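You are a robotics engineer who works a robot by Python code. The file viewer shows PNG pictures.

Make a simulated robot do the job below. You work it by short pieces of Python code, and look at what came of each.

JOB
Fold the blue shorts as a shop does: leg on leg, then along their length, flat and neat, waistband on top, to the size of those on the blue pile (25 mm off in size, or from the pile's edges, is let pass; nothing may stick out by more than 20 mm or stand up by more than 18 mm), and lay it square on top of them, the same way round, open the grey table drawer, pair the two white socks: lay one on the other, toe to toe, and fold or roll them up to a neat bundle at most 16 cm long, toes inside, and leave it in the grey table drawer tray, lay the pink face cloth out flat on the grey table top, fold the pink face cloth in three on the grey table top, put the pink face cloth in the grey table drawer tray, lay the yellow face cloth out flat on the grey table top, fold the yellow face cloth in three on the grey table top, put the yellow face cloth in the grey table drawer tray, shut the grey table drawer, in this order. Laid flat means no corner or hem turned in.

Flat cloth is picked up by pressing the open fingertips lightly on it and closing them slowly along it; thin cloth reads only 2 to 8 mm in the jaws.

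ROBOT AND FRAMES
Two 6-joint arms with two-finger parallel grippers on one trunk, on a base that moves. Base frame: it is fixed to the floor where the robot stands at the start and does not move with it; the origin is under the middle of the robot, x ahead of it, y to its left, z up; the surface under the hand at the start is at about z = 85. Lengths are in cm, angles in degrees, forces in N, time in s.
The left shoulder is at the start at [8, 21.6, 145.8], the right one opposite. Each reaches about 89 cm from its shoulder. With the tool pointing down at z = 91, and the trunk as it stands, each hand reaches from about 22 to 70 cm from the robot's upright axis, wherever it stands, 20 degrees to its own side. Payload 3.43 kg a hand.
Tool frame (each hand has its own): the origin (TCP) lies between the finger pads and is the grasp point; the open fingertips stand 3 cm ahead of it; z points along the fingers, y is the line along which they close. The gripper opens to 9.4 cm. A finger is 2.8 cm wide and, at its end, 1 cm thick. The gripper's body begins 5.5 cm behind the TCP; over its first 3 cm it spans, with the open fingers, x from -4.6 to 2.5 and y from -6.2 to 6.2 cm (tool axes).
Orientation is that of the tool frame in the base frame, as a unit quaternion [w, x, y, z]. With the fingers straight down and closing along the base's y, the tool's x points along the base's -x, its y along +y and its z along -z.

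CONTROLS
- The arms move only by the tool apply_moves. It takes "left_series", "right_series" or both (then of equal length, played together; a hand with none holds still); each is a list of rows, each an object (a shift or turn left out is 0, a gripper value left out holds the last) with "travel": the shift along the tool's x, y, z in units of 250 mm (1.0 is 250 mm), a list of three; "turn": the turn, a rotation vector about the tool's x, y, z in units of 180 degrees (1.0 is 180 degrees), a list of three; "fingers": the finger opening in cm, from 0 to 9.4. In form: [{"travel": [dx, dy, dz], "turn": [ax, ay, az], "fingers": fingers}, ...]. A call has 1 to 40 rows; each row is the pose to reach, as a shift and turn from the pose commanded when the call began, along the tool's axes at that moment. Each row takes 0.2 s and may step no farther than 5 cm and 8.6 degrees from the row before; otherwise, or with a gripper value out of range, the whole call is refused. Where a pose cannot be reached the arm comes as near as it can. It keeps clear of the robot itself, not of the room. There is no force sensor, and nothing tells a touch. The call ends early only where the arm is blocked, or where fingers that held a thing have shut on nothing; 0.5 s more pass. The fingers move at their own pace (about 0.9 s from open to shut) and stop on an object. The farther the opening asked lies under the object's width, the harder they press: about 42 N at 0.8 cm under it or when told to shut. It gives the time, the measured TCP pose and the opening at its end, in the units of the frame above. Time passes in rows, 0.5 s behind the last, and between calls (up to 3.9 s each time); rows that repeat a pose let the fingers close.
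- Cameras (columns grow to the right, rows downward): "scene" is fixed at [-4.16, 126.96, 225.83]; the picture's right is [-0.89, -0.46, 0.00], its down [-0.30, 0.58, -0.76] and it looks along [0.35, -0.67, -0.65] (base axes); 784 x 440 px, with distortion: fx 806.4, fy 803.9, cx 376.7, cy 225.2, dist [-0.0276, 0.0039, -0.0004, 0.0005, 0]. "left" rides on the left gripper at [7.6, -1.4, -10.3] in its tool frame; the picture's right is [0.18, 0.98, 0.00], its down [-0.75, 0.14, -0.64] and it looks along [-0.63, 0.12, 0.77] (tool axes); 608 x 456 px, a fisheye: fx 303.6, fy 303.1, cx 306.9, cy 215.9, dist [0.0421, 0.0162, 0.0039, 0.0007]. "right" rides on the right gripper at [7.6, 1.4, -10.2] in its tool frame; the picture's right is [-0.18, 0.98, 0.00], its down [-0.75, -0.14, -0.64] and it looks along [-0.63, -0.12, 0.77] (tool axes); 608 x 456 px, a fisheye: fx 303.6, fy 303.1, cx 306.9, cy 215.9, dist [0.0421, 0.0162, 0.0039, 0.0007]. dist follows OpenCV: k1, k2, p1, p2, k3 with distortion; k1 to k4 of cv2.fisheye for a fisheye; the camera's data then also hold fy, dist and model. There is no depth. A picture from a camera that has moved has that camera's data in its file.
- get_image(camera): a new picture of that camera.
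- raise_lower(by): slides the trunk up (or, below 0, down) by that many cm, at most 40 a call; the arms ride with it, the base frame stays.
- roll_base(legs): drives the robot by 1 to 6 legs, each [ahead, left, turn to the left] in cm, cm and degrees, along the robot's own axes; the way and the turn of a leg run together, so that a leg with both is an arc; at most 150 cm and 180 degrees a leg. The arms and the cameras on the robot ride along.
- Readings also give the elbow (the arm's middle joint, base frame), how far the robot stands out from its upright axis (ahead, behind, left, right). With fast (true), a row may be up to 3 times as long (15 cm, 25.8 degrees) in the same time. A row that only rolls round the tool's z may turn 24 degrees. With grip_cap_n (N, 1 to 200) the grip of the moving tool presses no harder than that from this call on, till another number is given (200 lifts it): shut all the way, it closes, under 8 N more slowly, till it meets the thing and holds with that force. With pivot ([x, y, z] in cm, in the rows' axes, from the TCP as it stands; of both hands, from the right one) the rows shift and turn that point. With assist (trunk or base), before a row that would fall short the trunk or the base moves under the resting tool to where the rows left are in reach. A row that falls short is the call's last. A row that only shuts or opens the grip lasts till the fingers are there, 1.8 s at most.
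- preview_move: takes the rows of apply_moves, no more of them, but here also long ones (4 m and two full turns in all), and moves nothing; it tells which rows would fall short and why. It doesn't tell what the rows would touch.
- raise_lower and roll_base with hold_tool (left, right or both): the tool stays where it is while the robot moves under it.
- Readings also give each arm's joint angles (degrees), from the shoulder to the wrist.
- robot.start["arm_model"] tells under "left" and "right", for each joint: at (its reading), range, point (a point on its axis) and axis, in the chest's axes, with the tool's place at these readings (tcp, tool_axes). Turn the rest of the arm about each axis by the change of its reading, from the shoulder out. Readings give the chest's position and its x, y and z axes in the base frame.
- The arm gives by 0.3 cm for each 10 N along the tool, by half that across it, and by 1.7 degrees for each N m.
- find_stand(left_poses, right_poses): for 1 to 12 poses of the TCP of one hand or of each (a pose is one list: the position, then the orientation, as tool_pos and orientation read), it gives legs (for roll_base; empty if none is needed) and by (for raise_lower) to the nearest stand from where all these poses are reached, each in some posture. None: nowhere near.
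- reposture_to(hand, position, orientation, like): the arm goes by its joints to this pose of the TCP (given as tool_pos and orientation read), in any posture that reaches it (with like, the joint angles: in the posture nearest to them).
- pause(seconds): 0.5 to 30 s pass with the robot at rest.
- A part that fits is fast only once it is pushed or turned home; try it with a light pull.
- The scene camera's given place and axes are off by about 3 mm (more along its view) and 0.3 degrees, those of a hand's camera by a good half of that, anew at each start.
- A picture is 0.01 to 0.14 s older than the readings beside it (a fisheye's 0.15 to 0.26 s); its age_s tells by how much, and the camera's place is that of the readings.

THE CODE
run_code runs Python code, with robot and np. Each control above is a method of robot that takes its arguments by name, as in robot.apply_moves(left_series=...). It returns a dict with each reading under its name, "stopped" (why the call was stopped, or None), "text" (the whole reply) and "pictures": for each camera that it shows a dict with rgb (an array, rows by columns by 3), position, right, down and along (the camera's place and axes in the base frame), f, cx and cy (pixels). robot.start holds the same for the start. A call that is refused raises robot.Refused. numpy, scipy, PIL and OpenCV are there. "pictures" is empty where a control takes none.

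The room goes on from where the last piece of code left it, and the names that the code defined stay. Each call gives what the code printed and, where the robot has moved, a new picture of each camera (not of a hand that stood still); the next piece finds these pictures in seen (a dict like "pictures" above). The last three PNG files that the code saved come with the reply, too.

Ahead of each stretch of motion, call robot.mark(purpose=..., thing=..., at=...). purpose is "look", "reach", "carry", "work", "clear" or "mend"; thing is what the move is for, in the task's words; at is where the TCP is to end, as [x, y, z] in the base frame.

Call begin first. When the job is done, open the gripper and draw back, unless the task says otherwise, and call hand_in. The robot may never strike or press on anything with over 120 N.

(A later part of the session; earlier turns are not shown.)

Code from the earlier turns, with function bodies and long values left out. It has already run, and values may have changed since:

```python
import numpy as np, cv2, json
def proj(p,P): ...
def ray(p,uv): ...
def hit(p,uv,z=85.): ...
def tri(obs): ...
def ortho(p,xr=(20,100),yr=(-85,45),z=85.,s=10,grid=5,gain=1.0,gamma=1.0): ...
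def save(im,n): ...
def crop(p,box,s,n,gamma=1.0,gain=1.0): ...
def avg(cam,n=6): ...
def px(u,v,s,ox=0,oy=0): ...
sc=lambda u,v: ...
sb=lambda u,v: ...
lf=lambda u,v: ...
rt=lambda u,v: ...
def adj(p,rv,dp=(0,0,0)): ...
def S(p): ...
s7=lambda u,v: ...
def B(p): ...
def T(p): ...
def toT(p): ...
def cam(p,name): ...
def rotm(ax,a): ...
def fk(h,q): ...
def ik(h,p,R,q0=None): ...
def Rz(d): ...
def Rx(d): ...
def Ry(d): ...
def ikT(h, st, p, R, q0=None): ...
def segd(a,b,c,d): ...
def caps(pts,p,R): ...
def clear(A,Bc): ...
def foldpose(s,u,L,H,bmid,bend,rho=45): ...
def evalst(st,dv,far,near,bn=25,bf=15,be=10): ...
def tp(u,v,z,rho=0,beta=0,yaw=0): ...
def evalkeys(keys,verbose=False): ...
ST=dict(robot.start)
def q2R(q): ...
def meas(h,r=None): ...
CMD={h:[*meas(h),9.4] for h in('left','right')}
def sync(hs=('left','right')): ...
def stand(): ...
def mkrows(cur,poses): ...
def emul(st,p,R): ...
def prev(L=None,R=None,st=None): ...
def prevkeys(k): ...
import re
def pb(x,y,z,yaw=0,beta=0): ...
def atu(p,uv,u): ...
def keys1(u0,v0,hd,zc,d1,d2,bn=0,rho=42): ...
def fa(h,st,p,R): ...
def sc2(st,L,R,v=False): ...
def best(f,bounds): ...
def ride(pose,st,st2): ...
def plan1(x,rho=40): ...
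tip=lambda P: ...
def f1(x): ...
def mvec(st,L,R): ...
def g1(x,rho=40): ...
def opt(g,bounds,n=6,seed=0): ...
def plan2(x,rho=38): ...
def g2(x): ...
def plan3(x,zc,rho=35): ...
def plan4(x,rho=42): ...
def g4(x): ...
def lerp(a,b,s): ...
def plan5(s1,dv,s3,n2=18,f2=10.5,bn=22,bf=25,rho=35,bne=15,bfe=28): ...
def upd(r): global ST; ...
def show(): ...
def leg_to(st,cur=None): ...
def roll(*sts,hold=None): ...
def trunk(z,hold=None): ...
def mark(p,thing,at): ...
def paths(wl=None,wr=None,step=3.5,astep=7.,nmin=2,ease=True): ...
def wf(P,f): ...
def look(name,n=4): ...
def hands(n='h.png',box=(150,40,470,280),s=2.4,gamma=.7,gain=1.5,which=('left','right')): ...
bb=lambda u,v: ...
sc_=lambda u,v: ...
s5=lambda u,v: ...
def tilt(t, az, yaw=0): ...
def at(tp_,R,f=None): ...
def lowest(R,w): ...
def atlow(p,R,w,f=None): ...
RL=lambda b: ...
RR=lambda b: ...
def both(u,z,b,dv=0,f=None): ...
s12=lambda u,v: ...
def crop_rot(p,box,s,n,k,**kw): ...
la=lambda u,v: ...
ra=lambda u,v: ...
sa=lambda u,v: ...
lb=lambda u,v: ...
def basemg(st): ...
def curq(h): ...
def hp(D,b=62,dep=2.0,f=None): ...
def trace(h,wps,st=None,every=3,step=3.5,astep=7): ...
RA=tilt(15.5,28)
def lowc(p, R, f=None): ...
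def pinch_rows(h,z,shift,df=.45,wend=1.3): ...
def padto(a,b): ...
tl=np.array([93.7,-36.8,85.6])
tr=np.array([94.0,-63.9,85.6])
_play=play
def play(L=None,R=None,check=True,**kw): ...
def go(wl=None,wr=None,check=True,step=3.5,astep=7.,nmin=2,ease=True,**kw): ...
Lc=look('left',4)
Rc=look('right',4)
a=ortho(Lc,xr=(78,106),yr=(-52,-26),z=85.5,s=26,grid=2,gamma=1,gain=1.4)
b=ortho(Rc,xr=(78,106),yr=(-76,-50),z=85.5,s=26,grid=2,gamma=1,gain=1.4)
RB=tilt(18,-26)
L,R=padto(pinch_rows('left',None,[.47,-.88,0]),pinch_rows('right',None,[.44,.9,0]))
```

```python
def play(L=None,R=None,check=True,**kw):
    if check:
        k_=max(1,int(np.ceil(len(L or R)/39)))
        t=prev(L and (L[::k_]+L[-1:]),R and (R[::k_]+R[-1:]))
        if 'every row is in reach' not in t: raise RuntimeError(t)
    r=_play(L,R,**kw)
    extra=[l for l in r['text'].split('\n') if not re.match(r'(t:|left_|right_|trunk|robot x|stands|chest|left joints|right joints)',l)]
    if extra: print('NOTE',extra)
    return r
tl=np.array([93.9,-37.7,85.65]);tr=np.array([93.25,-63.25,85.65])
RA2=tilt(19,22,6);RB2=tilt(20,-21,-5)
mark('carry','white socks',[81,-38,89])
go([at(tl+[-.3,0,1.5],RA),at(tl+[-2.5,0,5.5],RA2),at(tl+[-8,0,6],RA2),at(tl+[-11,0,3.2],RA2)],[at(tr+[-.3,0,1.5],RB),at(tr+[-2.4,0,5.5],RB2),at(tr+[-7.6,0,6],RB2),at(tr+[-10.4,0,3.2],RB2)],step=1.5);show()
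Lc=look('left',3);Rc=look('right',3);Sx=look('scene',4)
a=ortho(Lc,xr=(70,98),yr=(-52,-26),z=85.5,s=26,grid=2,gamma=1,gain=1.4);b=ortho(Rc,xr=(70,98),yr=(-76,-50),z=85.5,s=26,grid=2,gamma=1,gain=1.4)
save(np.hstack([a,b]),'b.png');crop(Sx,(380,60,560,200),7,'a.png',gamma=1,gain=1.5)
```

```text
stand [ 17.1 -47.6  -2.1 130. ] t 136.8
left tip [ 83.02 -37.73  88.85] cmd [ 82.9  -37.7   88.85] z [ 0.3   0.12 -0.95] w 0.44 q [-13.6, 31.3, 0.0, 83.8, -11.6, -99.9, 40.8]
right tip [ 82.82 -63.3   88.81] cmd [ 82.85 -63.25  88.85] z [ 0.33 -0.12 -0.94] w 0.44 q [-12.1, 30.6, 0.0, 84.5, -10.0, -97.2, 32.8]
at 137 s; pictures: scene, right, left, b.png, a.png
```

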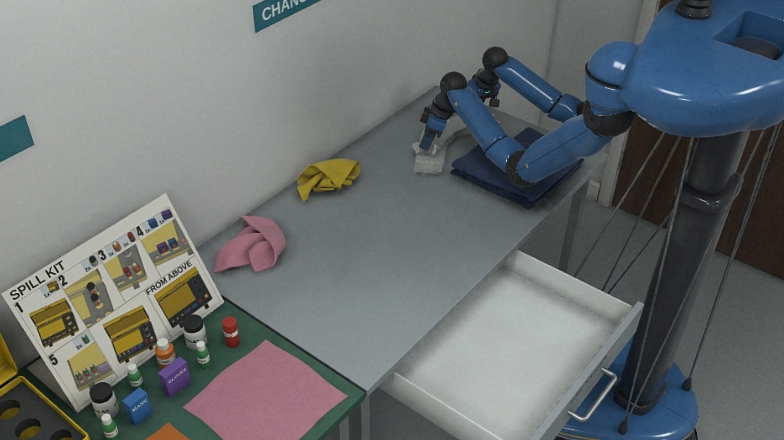

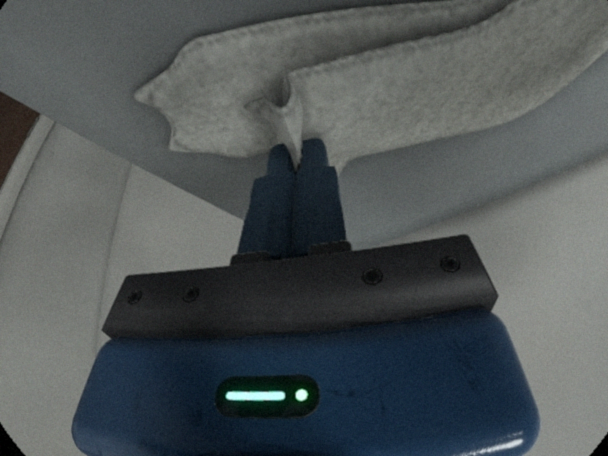

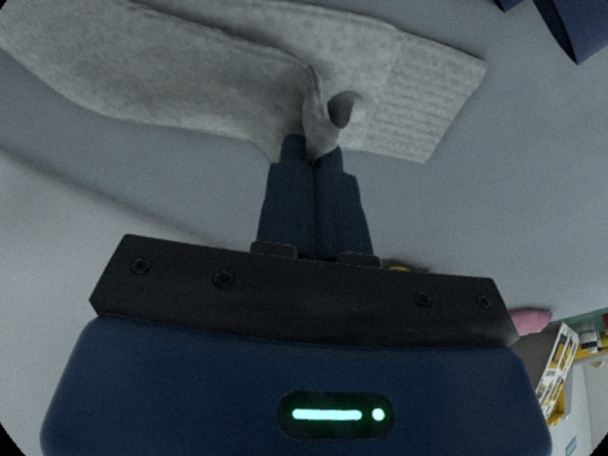

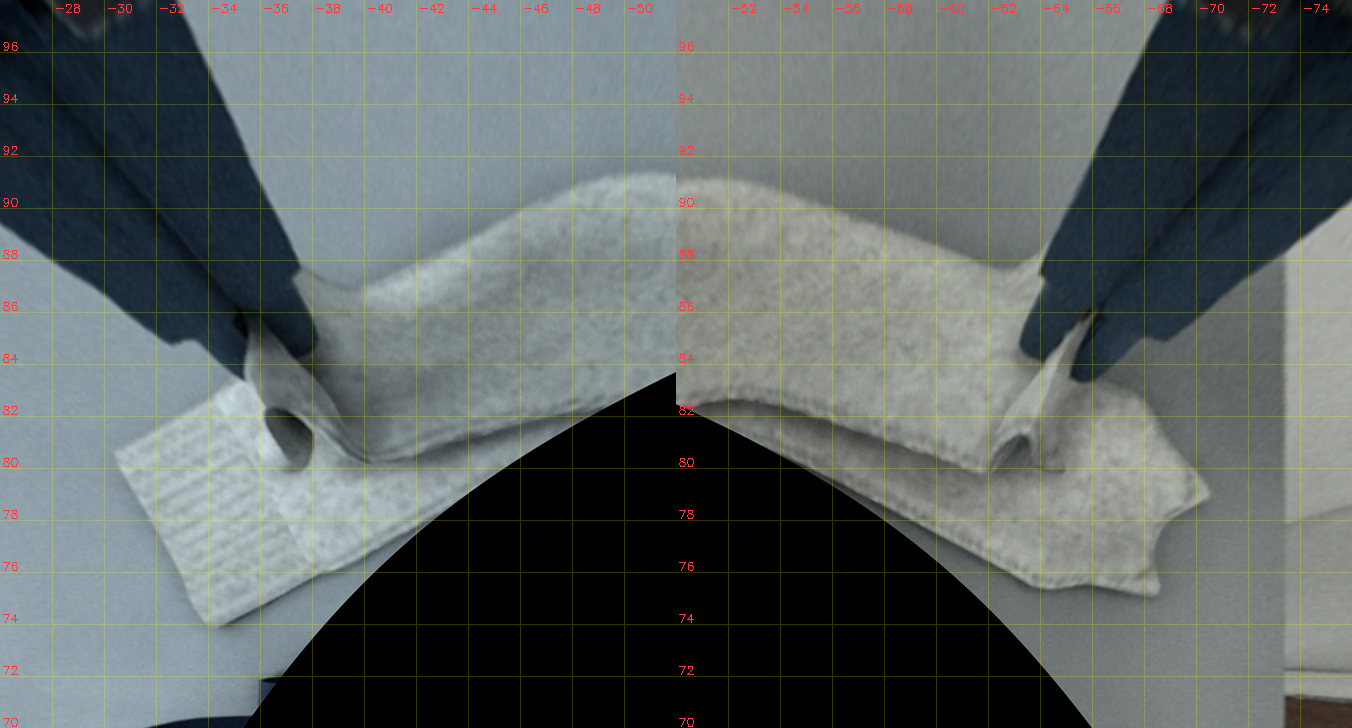

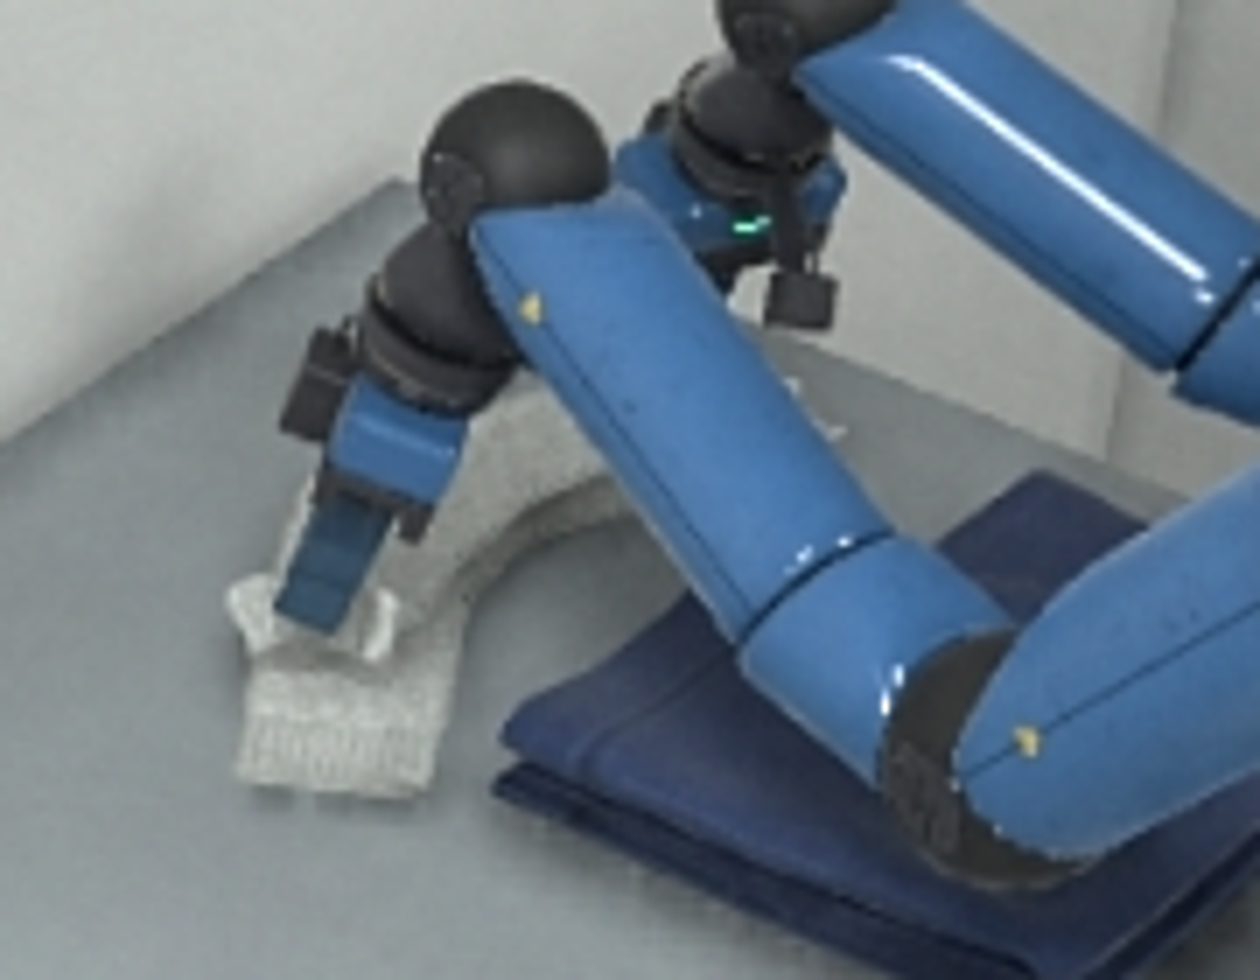

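```python
def unpinch_rows(h,w1,shift,df=.6):
    p,R,_=CMD[h];w0=ST[h+'_gripper_width'];t=tip((p,R));ws=list(np.arange(1.3,w1+.01,df));rows=[];prevw=w0
    for x in ws+[None]:
        xx=prevw if x is None else x
        tt=t+np.asarray(shift,float)*((prevw+xx)/2-w0)/2;rows.append((tt-3*R[:,2],R,x));prevw=xx
    return rows
go([at([81.9,-37.6,86.8],RA),at([81.8,-37.55,85.85],RA)],[at([81.9,-63.3,86.8],RB),at([81.8,-63.35,85.9],RB)],step=1.2);show()
L,R=padto(unpinch_rows('left',5.5,[-.47,.88,0]),unpinch_rows('right',5.0,[-.44,-.9,0]));play(L,R);show()
mark('clear','white socks',[76,-32,97])
tl=tip(CMD['left']);tr=tip(CMD['right'])
go([at(tl+[-.4,.2,3],RA),at(tl+[-1,1,8],tilt(22,10,0))],[at(tr+[-.4,-.2,3],RB),at(tr+[-1,-1,8],tilt(24,-10,0))],step=2.5)
Lc=look('left',3);Rc=look('right',3);Sx=look('scene',4)
a=ortho(Lc,xr=(70,98),yr=(-52,-26),z=85.5,s=26,grid=2,gamma=1,gain=1.4);b=ortho(Rc,xr=(70,98),yr=(-76,-50),z=85.5,s=26,grid=2,gamma=1,gain=1.4)
save(np.hstack([a,b]),'b.png');crop(Sx,(380,60,560,200),7,'a.png',gamma=1,gain=1.5)
```

```text
stand [ 17.1 -47.6  -2.1 130. ] t 138.1
left tip [ 81.88 -37.58  85.93] cmd [ 81.8  -37.55  85.85] z [ 0.24  0.12 -0.96] w 0.44 q [-13.4, 30.7, 0.0, 80.1, -10.8, -99.4, 41.1]
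right tip [ 81.82 -63.32  85.9 ] cmd [ 81.8  -63.35  85.9 ] z [ 0.28 -0.13 -0.95] w 0.44 q [-12.3, 29.6, 0.0, 81.4, -10.3, -95.9, 33.6]
stand [ 17.1 -47.6  -2.1 130. ] t 140.3
left tip [ 80.67 -35.43  85.85] cmd [ 80.61 -35.32  85.85] z [ 0.23  0.12 -0.96] w 5.52 q [-11.4, 27.9, 0.0, 84.8, -10.2, -100.8, 38.9]
right tip [ 80.84 -65.39  85.88] cmd [ 80.82 -65.36  85.9 ] z [ 0.28 -0.13 -0.95] w 4.92 q [-10.2, 27.4, 0.0, 85.0, -9.5, -96.8, 31.3]
at 142 s; pictures: scene, right, left, b.png, a.png
```

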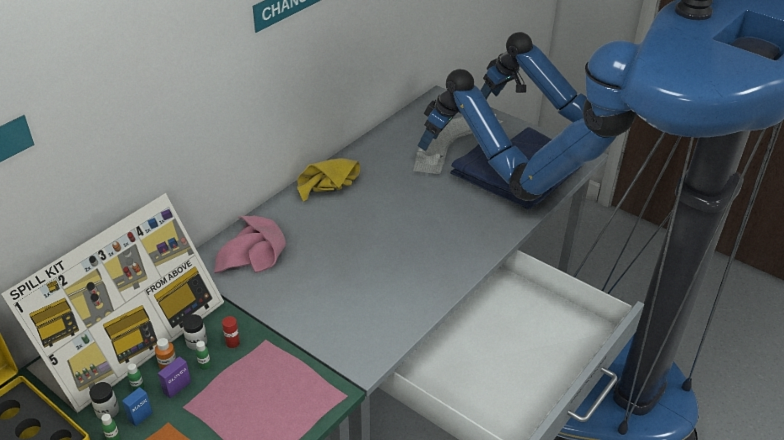

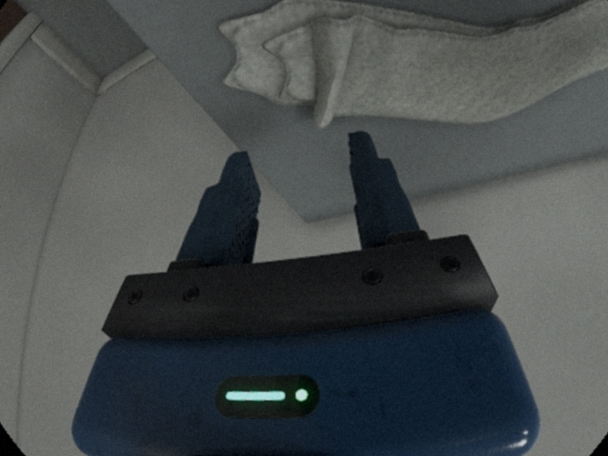

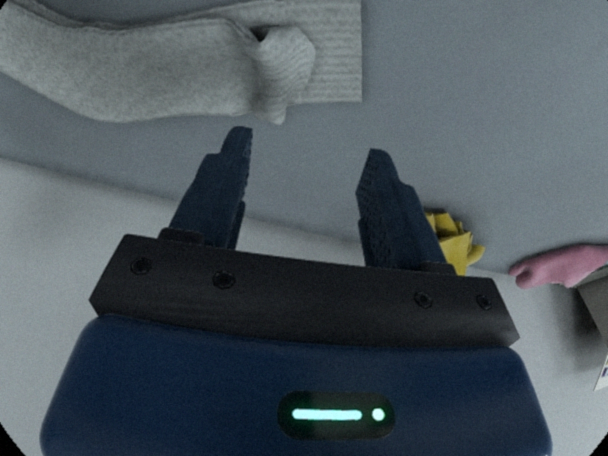

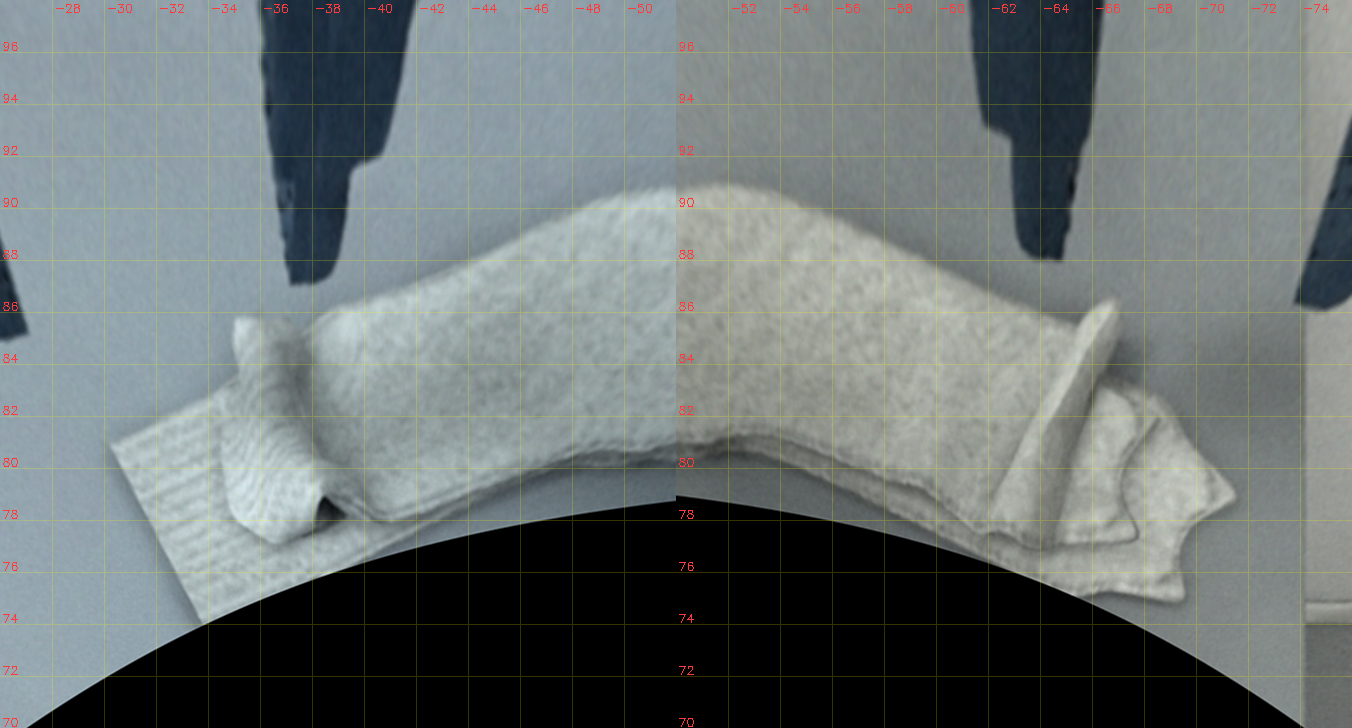

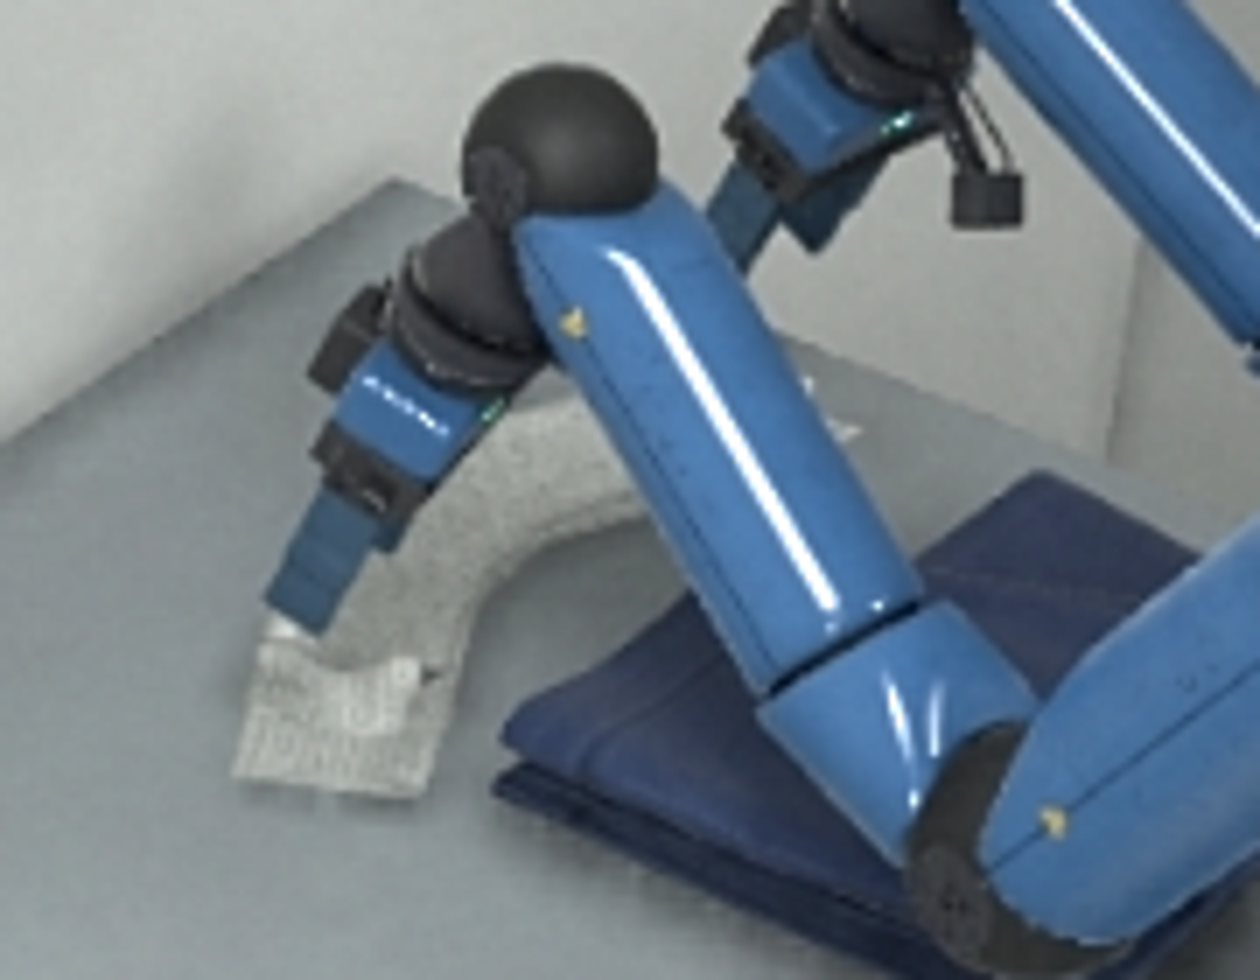

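```python
RA=tilt(7,31);RB=tilt(7,-31)
cl=np.array([80.3,-37.75]);cr=np.array([80.4,-64.35])
mark('work','white socks',[80,-36.5,88.4])
go([lowc([*cl,89.5],tilt(12,31),3.2),lowc([*cl,86.6],RA),lowc([*cl,85.25],RA)],[lowc([*cr,89.5],tilt(12,-31),3.0),lowc([*cr,86.6],RB),lowc([*cr,85.25],RB)],step=1.8);show()
def spread_rows(h,w1,shift,df=.5):
    p,R,w0=CMD[h];t=tip((p,R));ws=list(np.arange(w0+df,w1+.01,df));rows=[];prevw=w0
    for x in ws+[None]:
        xx=prevw if x is None else x
        tt=t+np.asarray(shift,float)*((prevw+xx)/2-w0)/2;rows.append((tt-3*R[:,2],R,x));prevw=xx
    return rows
L,R=padto(spread_rows('left',7.2,[-.515,.857,0]),spread_rows('right',6.5,[-.515,-.857,0]));play(L,R);show()
hands(box=(60,0,560,260),s=1.6,gamma=1,gain=1.6)
```

```text
stand [ 17.1 -47.6  -2.1 130. ] t 143.5
left tip [ 81.52 -37.06  85.61] cmd [ 81.49 -37.03  85.42] z [ 0.1   0.06 -0.99] w 3.22 q [-10.7, 34.7, 0.0, 73.9, -5.0, -103.6, 42.9]
right tip [ 81.62 -65.04  85.57] cmd [ 81.59 -65.07  85.42] z [ 0.11 -0.05 -0.99] w 3.02 q [-8.0, 35.6, 0.0, 72.1, -3.8, -101.8, 35.5]
stand [ 17.1 -47.6  -2.1 130. ] t 145.6
left tip [ 80.55 -35.43  85.56] cmd [ 80.46 -35.32  85.42] z [ 0.1   0.06 -0.99] w 7.16 q [-9.0, 32.3, 0.0, 77.9, -4.5, -105.1, 41.3]
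right tip [ 80.77 -66.46  85.56] cmd [ 80.69 -66.57  85.42] z [ 0.11 -0.06 -0.99] w 6.52 q [-6.7, 34.0, 0.0, 75.0, -3.8, -103.2, 34.3]
at 146 s; pictures: scene, right, left, h.png
```

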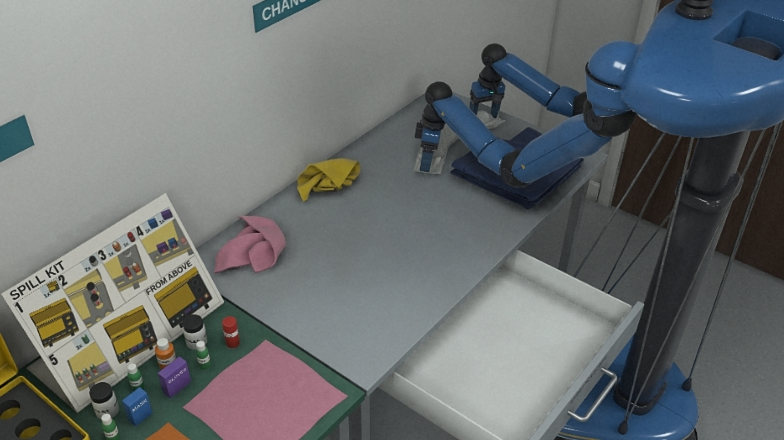

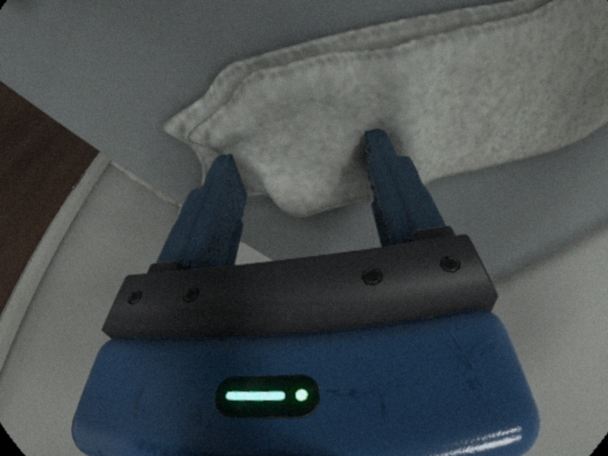

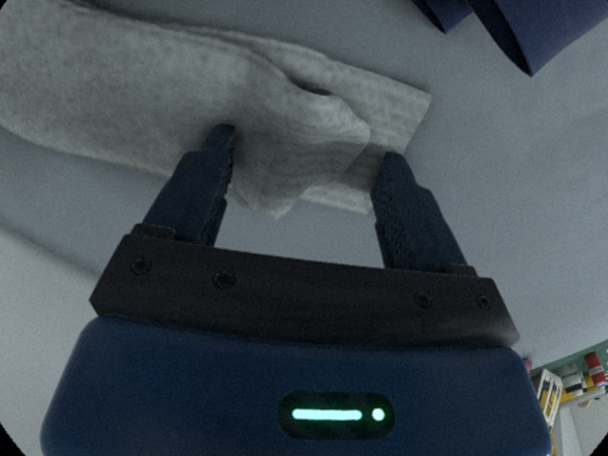

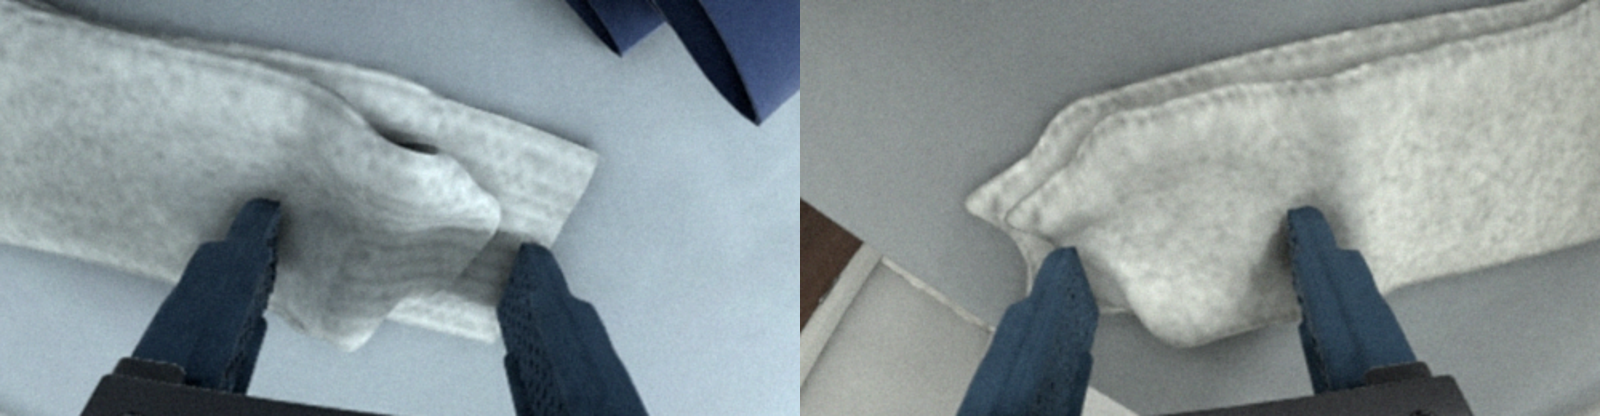

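```python
tl=tip(CMD['left']);tr=tip(CMD['right'])
mark('reach','white socks',[84,-52.7,95])
RH=tilt(13,0)
go([at(tl+[0,0,3.5],tilt(10,31)),at([83,-44,92],tilt(16,12),6),at([85,-52.7,91.5],tilt(17,0),6)],[at(tr+[0,0,3.5],tilt(10,-31)),at([79,-76,95],tilt(26,-15)),at([72,-86,100],tilt(40,-15))],step=3);show()
Lc=look('left',3);Rc=look('right',3);Sx=look('scene',4)
a=ortho(Lc,xr=(70,98),yr=(-76,-26),z=85.5,s=26,grid=2,gamma=1,gain=1.4)
save(a,'b.png');crop(Sx,(380,60,560,200),7,'a.png',gamma=1,gain=1.5)
```

```text
stand [ 17.1 -47.6  -2.1 130. ] t 148.4
left tip [ 85.16 -52.78  91.57] cmd [ 85.  -52.7  91.5] z [ 0.29  0.   -0.96] w 5.96 q [-24.5, 44.2, 0.0, 66.0, -7.7, -95.0, 25.2]
right tip [ 71.97 -86.08  99.86] cmd [ 72. -86. 100.] z [ 0.62 -0.16 -0.76] w 6.52 q [18.9, 14.3, 0.0, 125.8, 4.5, -100.0, -3.9]
at 148 s; pictures: scene, right, left, b.png, a.png
```

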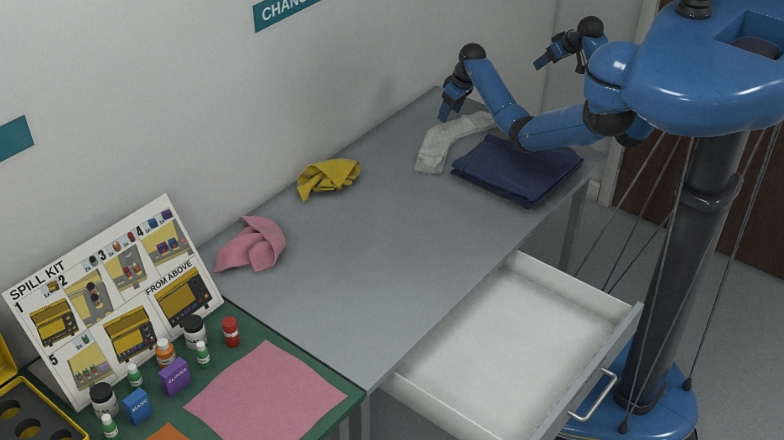

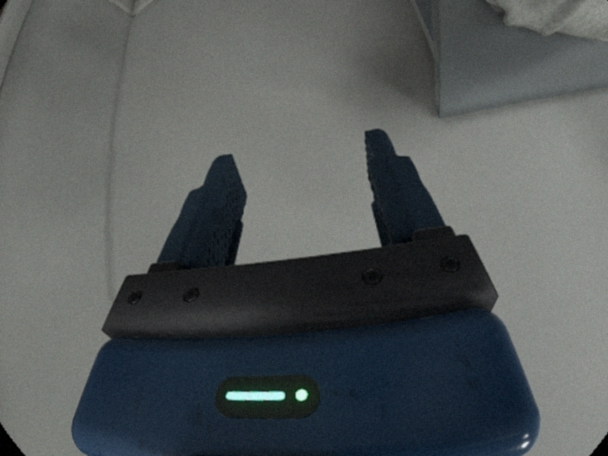

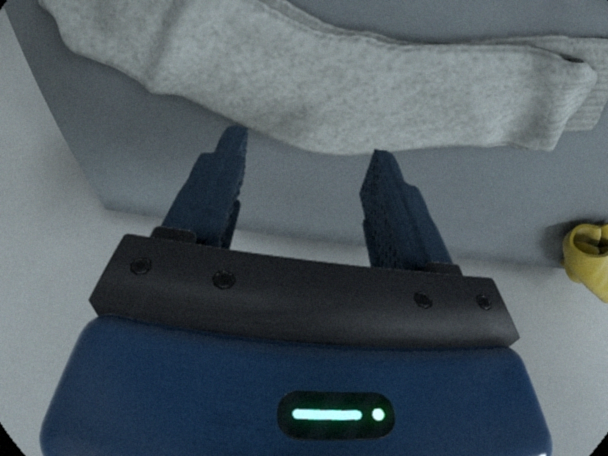

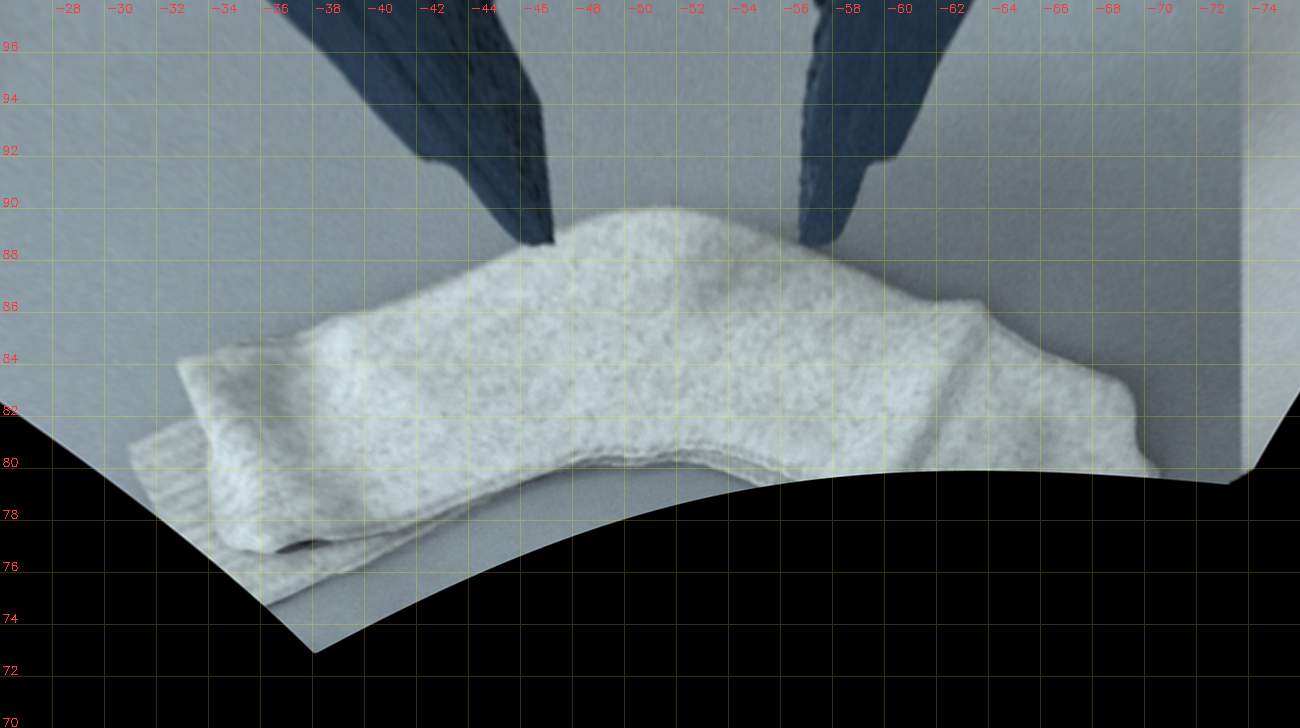

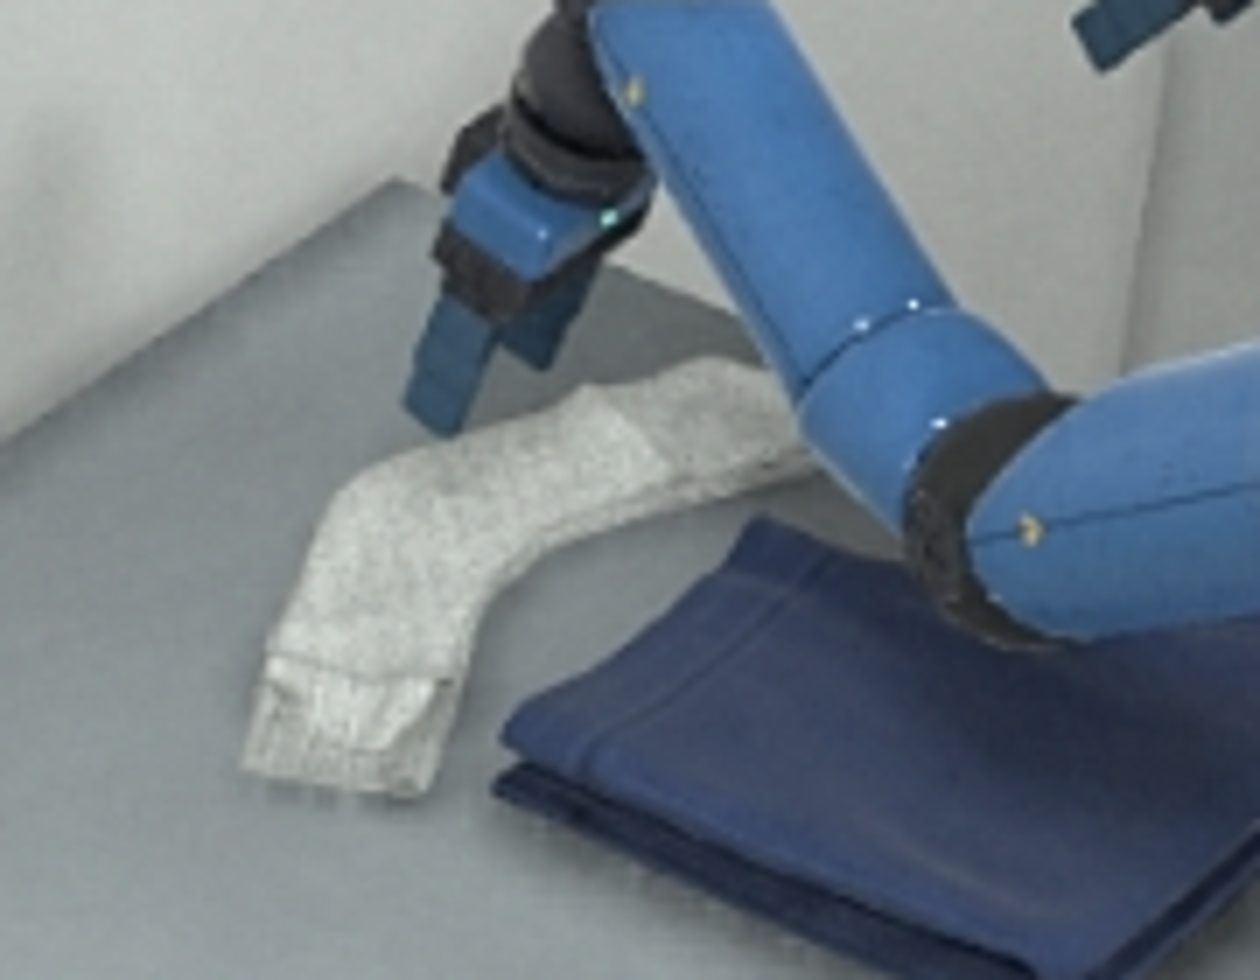

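```python
RH=tilt(9,0)
mark('reach','white socks',[85.2,-53,88.4])
go([lowc([84.1,-53,87],RH),lowc([84.1,-53,85.15],RH)],None,step=1.6);show()
play(pinch_rows('left',None,[0,0,0],df=.5,wend=1.6));show();hands(box=(60,0,560,260),s=2.4,gamma=1,gain=1.6,which=('left',))
```

```text
stand [ 17.1 -47.6  -2.1 130. ] t 150.0
left tip [ 85.64 -53.04  85.65] cmd [ 85.48 -53.    85.37] z [ 0.16 -0.   -0.99] w 5.96 q [-23.1, 50.8, 0.0, 43.9, -3.8, -86.5, 25.6]
right tip [ 71.97 -86.07  99.83] cmd [ 72. -86. 100.] z [ 0.62 -0.16 -0.76] w 6.52 q [18.9, 14.4, 0.0, 125.6, 4.4, -100.0, -3.9]
stand [ 17.1 -47.6  -2.1 130. ] t 154.7
left tip [ 85.61 -53.04  85.67] cmd [ 85.48 -53.    85.37] z [ 0.16  0.   -0.99] w 0.74 q [-23.2, 50.8, 0.0, 44.0, -4.0, -86.6, 25.7]
right tip [ 71.97 -86.06  99.84] cmd [ 72. -86. 100.] z [ 0.62 -0.16 -0.76] w 6.52 q [18.9, 14.4, 0.0, 125.6, 4.4, -100.0, -3.9]
at 155 s; pictures: scene, left, h.png
```

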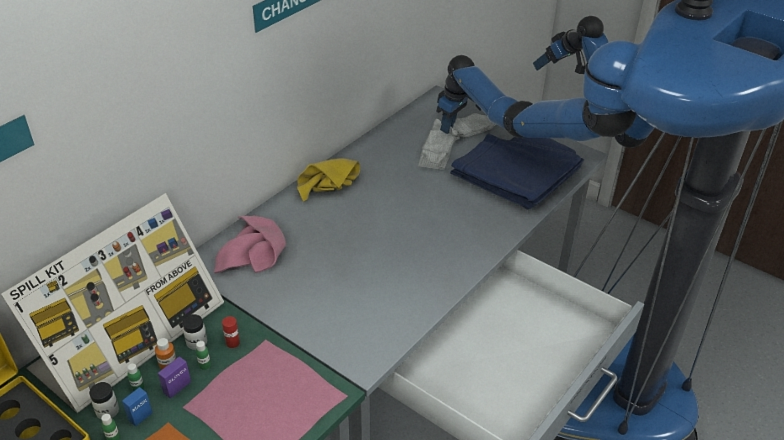

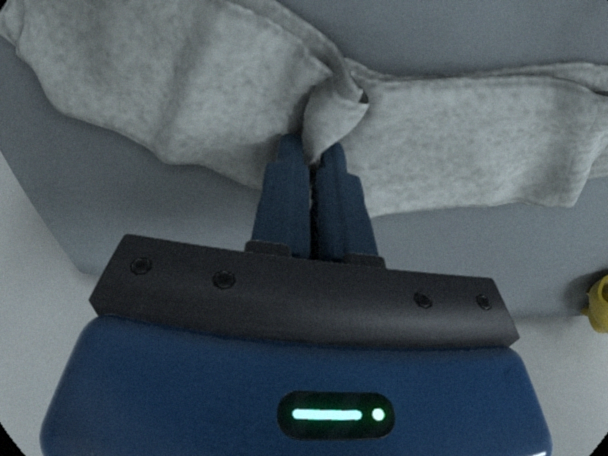

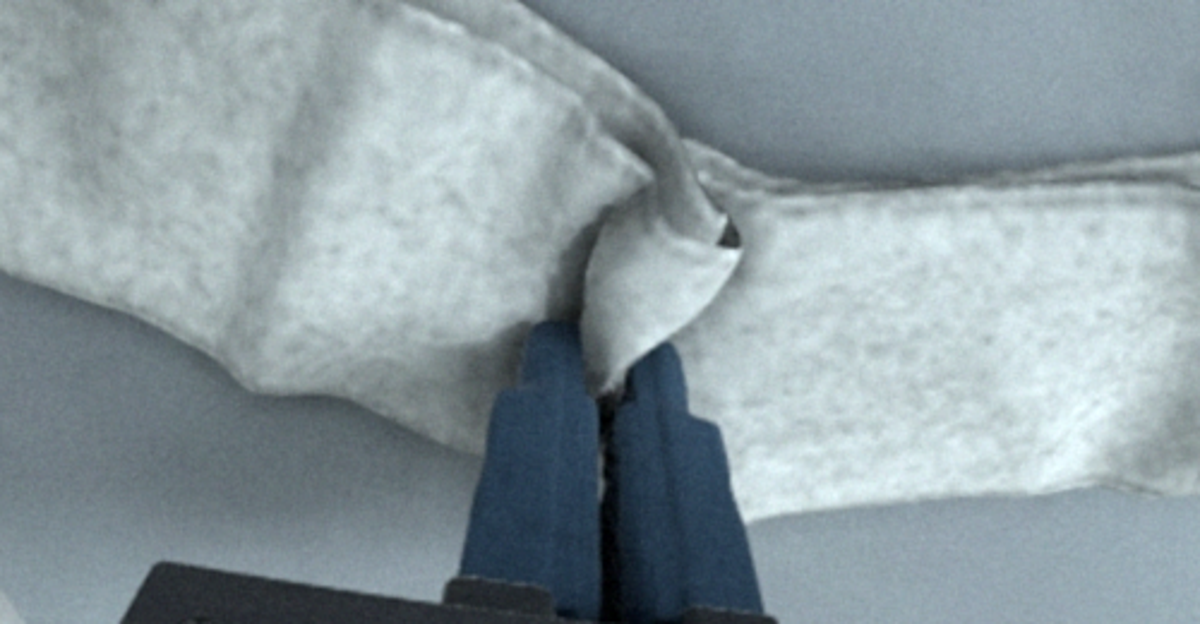

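```python
def hangR(A,phi,pitch): return Rz(A)@Ry(-phi)@Rz(-90)@tilt(pitch,0)
dirv=lambda a:np.array([np.cos(np.radians(a)),np.sin(np.radians(a)),0])
AA=50;TF=np.array([70.5,-12.5,85.3])
def dr(s,h,phi,pitch=30): return at(TF+s*dirv(AA)+[0,0,h],hangR(AA,phi,pitch))
drape=[dr(23,21,16),dr(17.5,15,22),dr(11,10.5,29),dr(5,6,36),dr(1.3,3.4,41,27),dr(0,2.3,43,25)]
lift=[at([85.5,-53,90],tilt(14,0)),at([85.3,-52.5,99],tilt(26,0)),at([85,-48,108],tilt(35,0)),at([86,-22,109],hangR(68,8,34)),dr(23,23,14,32)]
for w in lift+drape: print({k:round(float(x)) for k,x in fa('left',stand(),w[0],w[1])[0].items()},fa('left',stand(),w[0],w[1])[1][2])
print(prev(lift+drape)[:300])
mark('carry','white socks',dr(23,23,14)[0])
go(lift,None,step=2.6,astep=6);show()
hands(box=(60,0,560,300),s=2.4,gamma=1,gain=1.6,which=('left',));crop(avg('scene',3),(240,40,480,260),5,'a.png',gamma=1,gain=1.5)
```

```text
{'reach': 12, 'yawin': 30, 'yawout': 131, 'el': 87, 'wr': 22, 'sh': 112} [ 51.54 -39.02 107.58]
{'reach': 24, 'yawin': 28, 'yawout': 133, 'el': 66, 'wr': 15, 'sh': 108} [ 49.8  -39.08 105.75]
{'reach': 35, 'yawin': 31, 'yawout': 130, 'el': 50, 'wr': 9, 'sh': 108} [ 50.26 -37.91 105.62]
{'reach': 42, 'yawin': 64, 'yawout': 97, 'el': 42, 'wr': 4, 'sh': 106} [ 51.61 -22.62 104.55]
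{'reach': 19, 'yawin': 93, 'yawout': 68, 'el': 73, 'wr': 11, 'sh': 120} [ 50.73  -7.29 111.45]
{'reach': 20, 'yawin': 93, 'yawout': 68, 'el': 72, 'wr': 13, 'sh': 117} [ 50.33  -8.17 110.09]
{'reach': 32, 'yawin': 91, 'yawout': 70, 'el': 54, 'wr': 17, 'sh': 101} [ 45.41 -12.82 102.43]
{'reach': 45, 'yawin': 88, 'yawout': 73, 'el': 38, 'wr': 23, 'sh': 85} [ 38.92 -18.31  96.98]
{'reach': 54, 'yawin': 83, 'yawout': 78, 'el': 29, 'wr': 36, 'sh': 70} [ 31.31 -23.49  94.12]
{'reach': 57, 'yawin': 77, 'yawout': 84, 'el': 25, 'wr': 46, 'sh': 61} [ 26.34 -26.1   93.59]
{'reach': 57, 'yawin': 74, 'yawout': 87, 'el': 25, 'wr': 49, 'sh': 58} [ 24.56 -26.72  93.61]
every row is in reach
stand [ 17.1 -47.6  -2.1 130. ] t 162.4
left tip [ 85.26   5.16 108.23] cmd [ 85.28   5.12 108.3 ] z [ 0.54 -0.18 -0.82] w 0.72 q [39.6, 53.6, 0.0, 73.4, 29.0, -104.0, -68.0]
right tip [ 72.01 -86.07  99.82] cmd [ 72. -86. 100.] z [ 0.62 -0.16 -0.76] w 6.52 q [18.9, 14.4, 0.0, 125.6, 4.4, -100.0, -3.9]
at 163 s; pictures: scene, left, h.png, a.png
```

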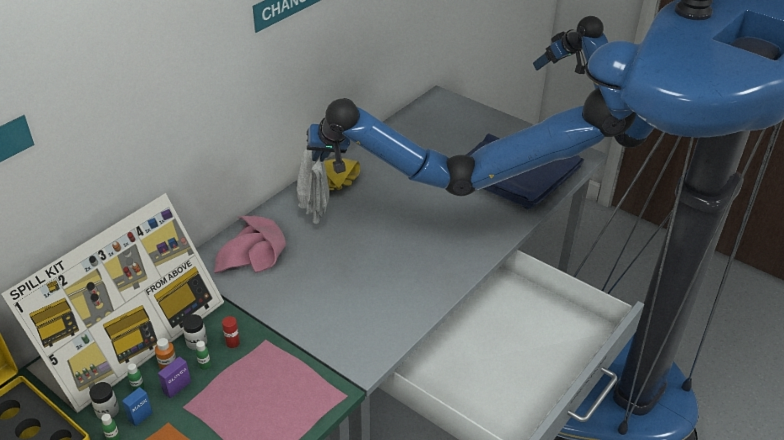

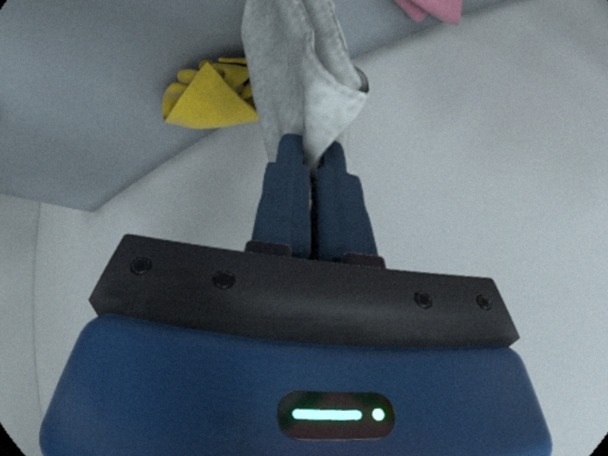

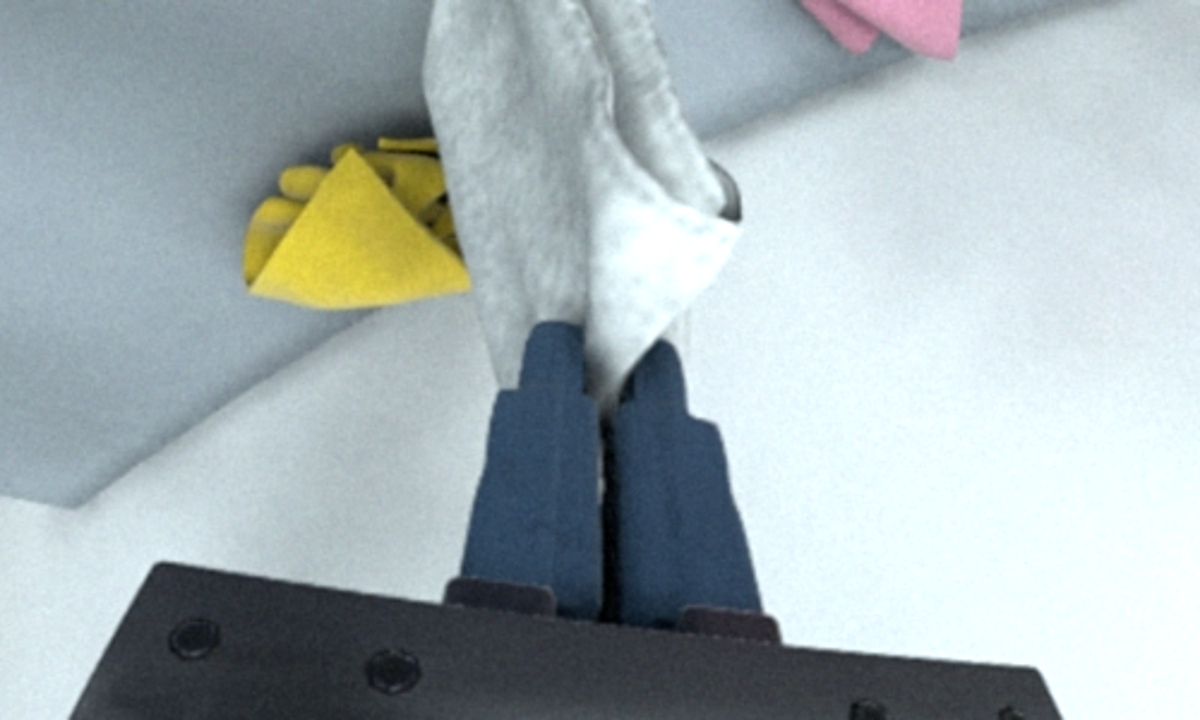

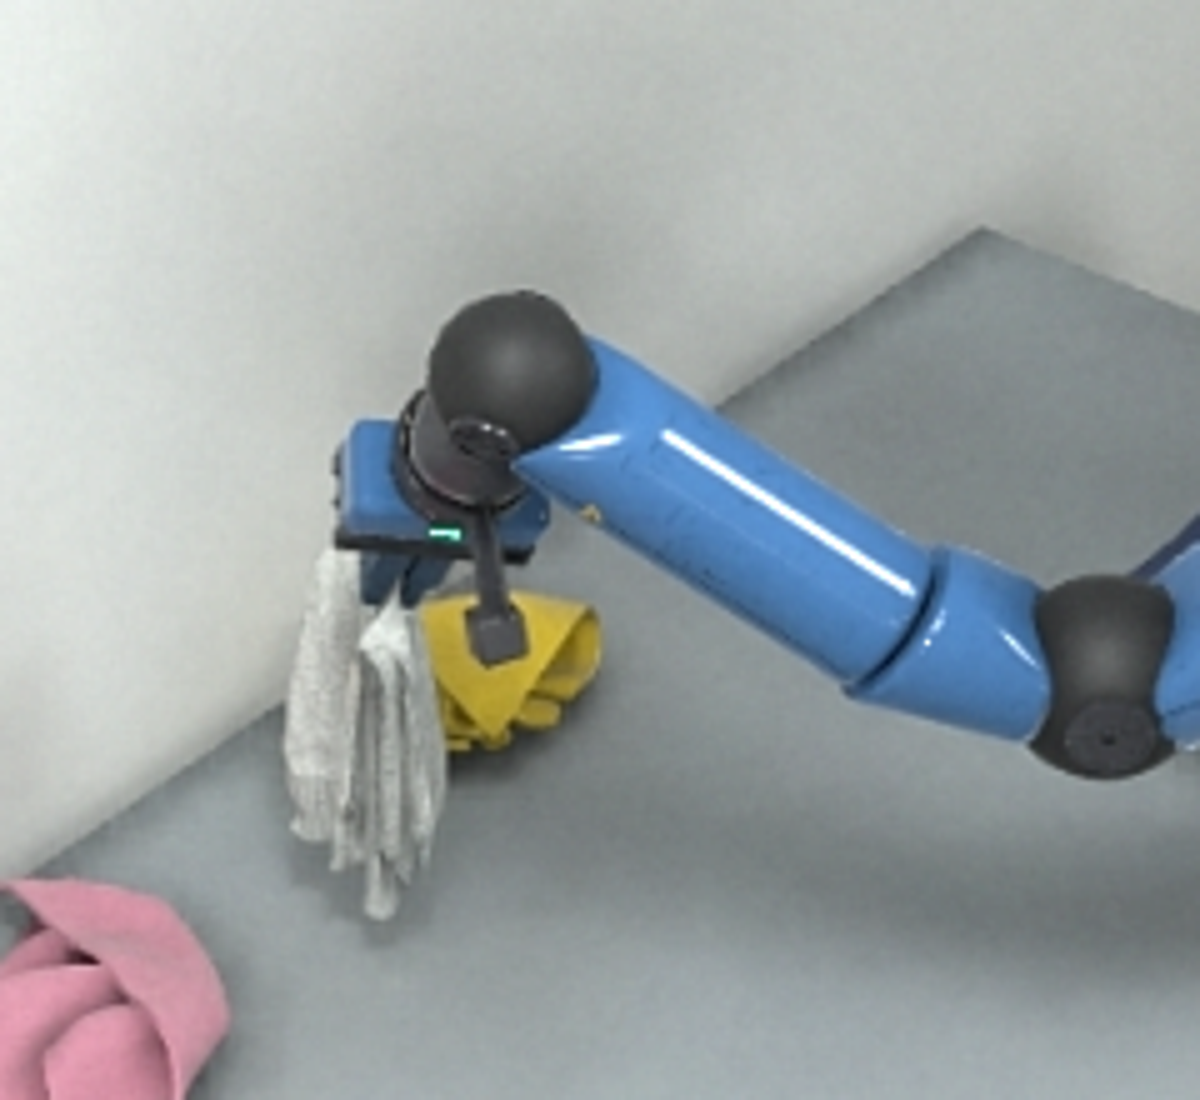

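```python
mark('work','white socks',drape[-1][0])
go(drape,None,step=2.0,astep=6);show()
hands(box=(60,0,560,300),s=2.4,gamma=1,gain=1.6,which=('left',));Sx=look('scene',4);crop(Sx,(290,140,460,280),7,'a.png',gamma=1,gain=1.5)
save(ortho(Sx,xr=(60,95),yr=(-25,15),z=86,s=22,gamma=1,gain=1.5),'b.png')
```

```text
stand [ 17.1 -47.6  -2.1 130. ] t 167.6
left tip [ 70.48 -12.6   87.63] cmd [ 70.5 -12.5  87.6] z [ 0.72  0.2  -0.66] w 0.7 q [20.0, -7.9, 0.0, 121.9, 1.7, -65.4, -67.5]
right tip [ 71.98 -86.08  99.83] cmd [ 72. -86. 100.] z [ 0.62 -0.16 -0.76] w 6.52 q [18.9, 14.4, 0.0, 125.6, 4.4, -100.0, -3.9]
at 168 s; pictures: scene, left, h.png, a.png, b.png
```

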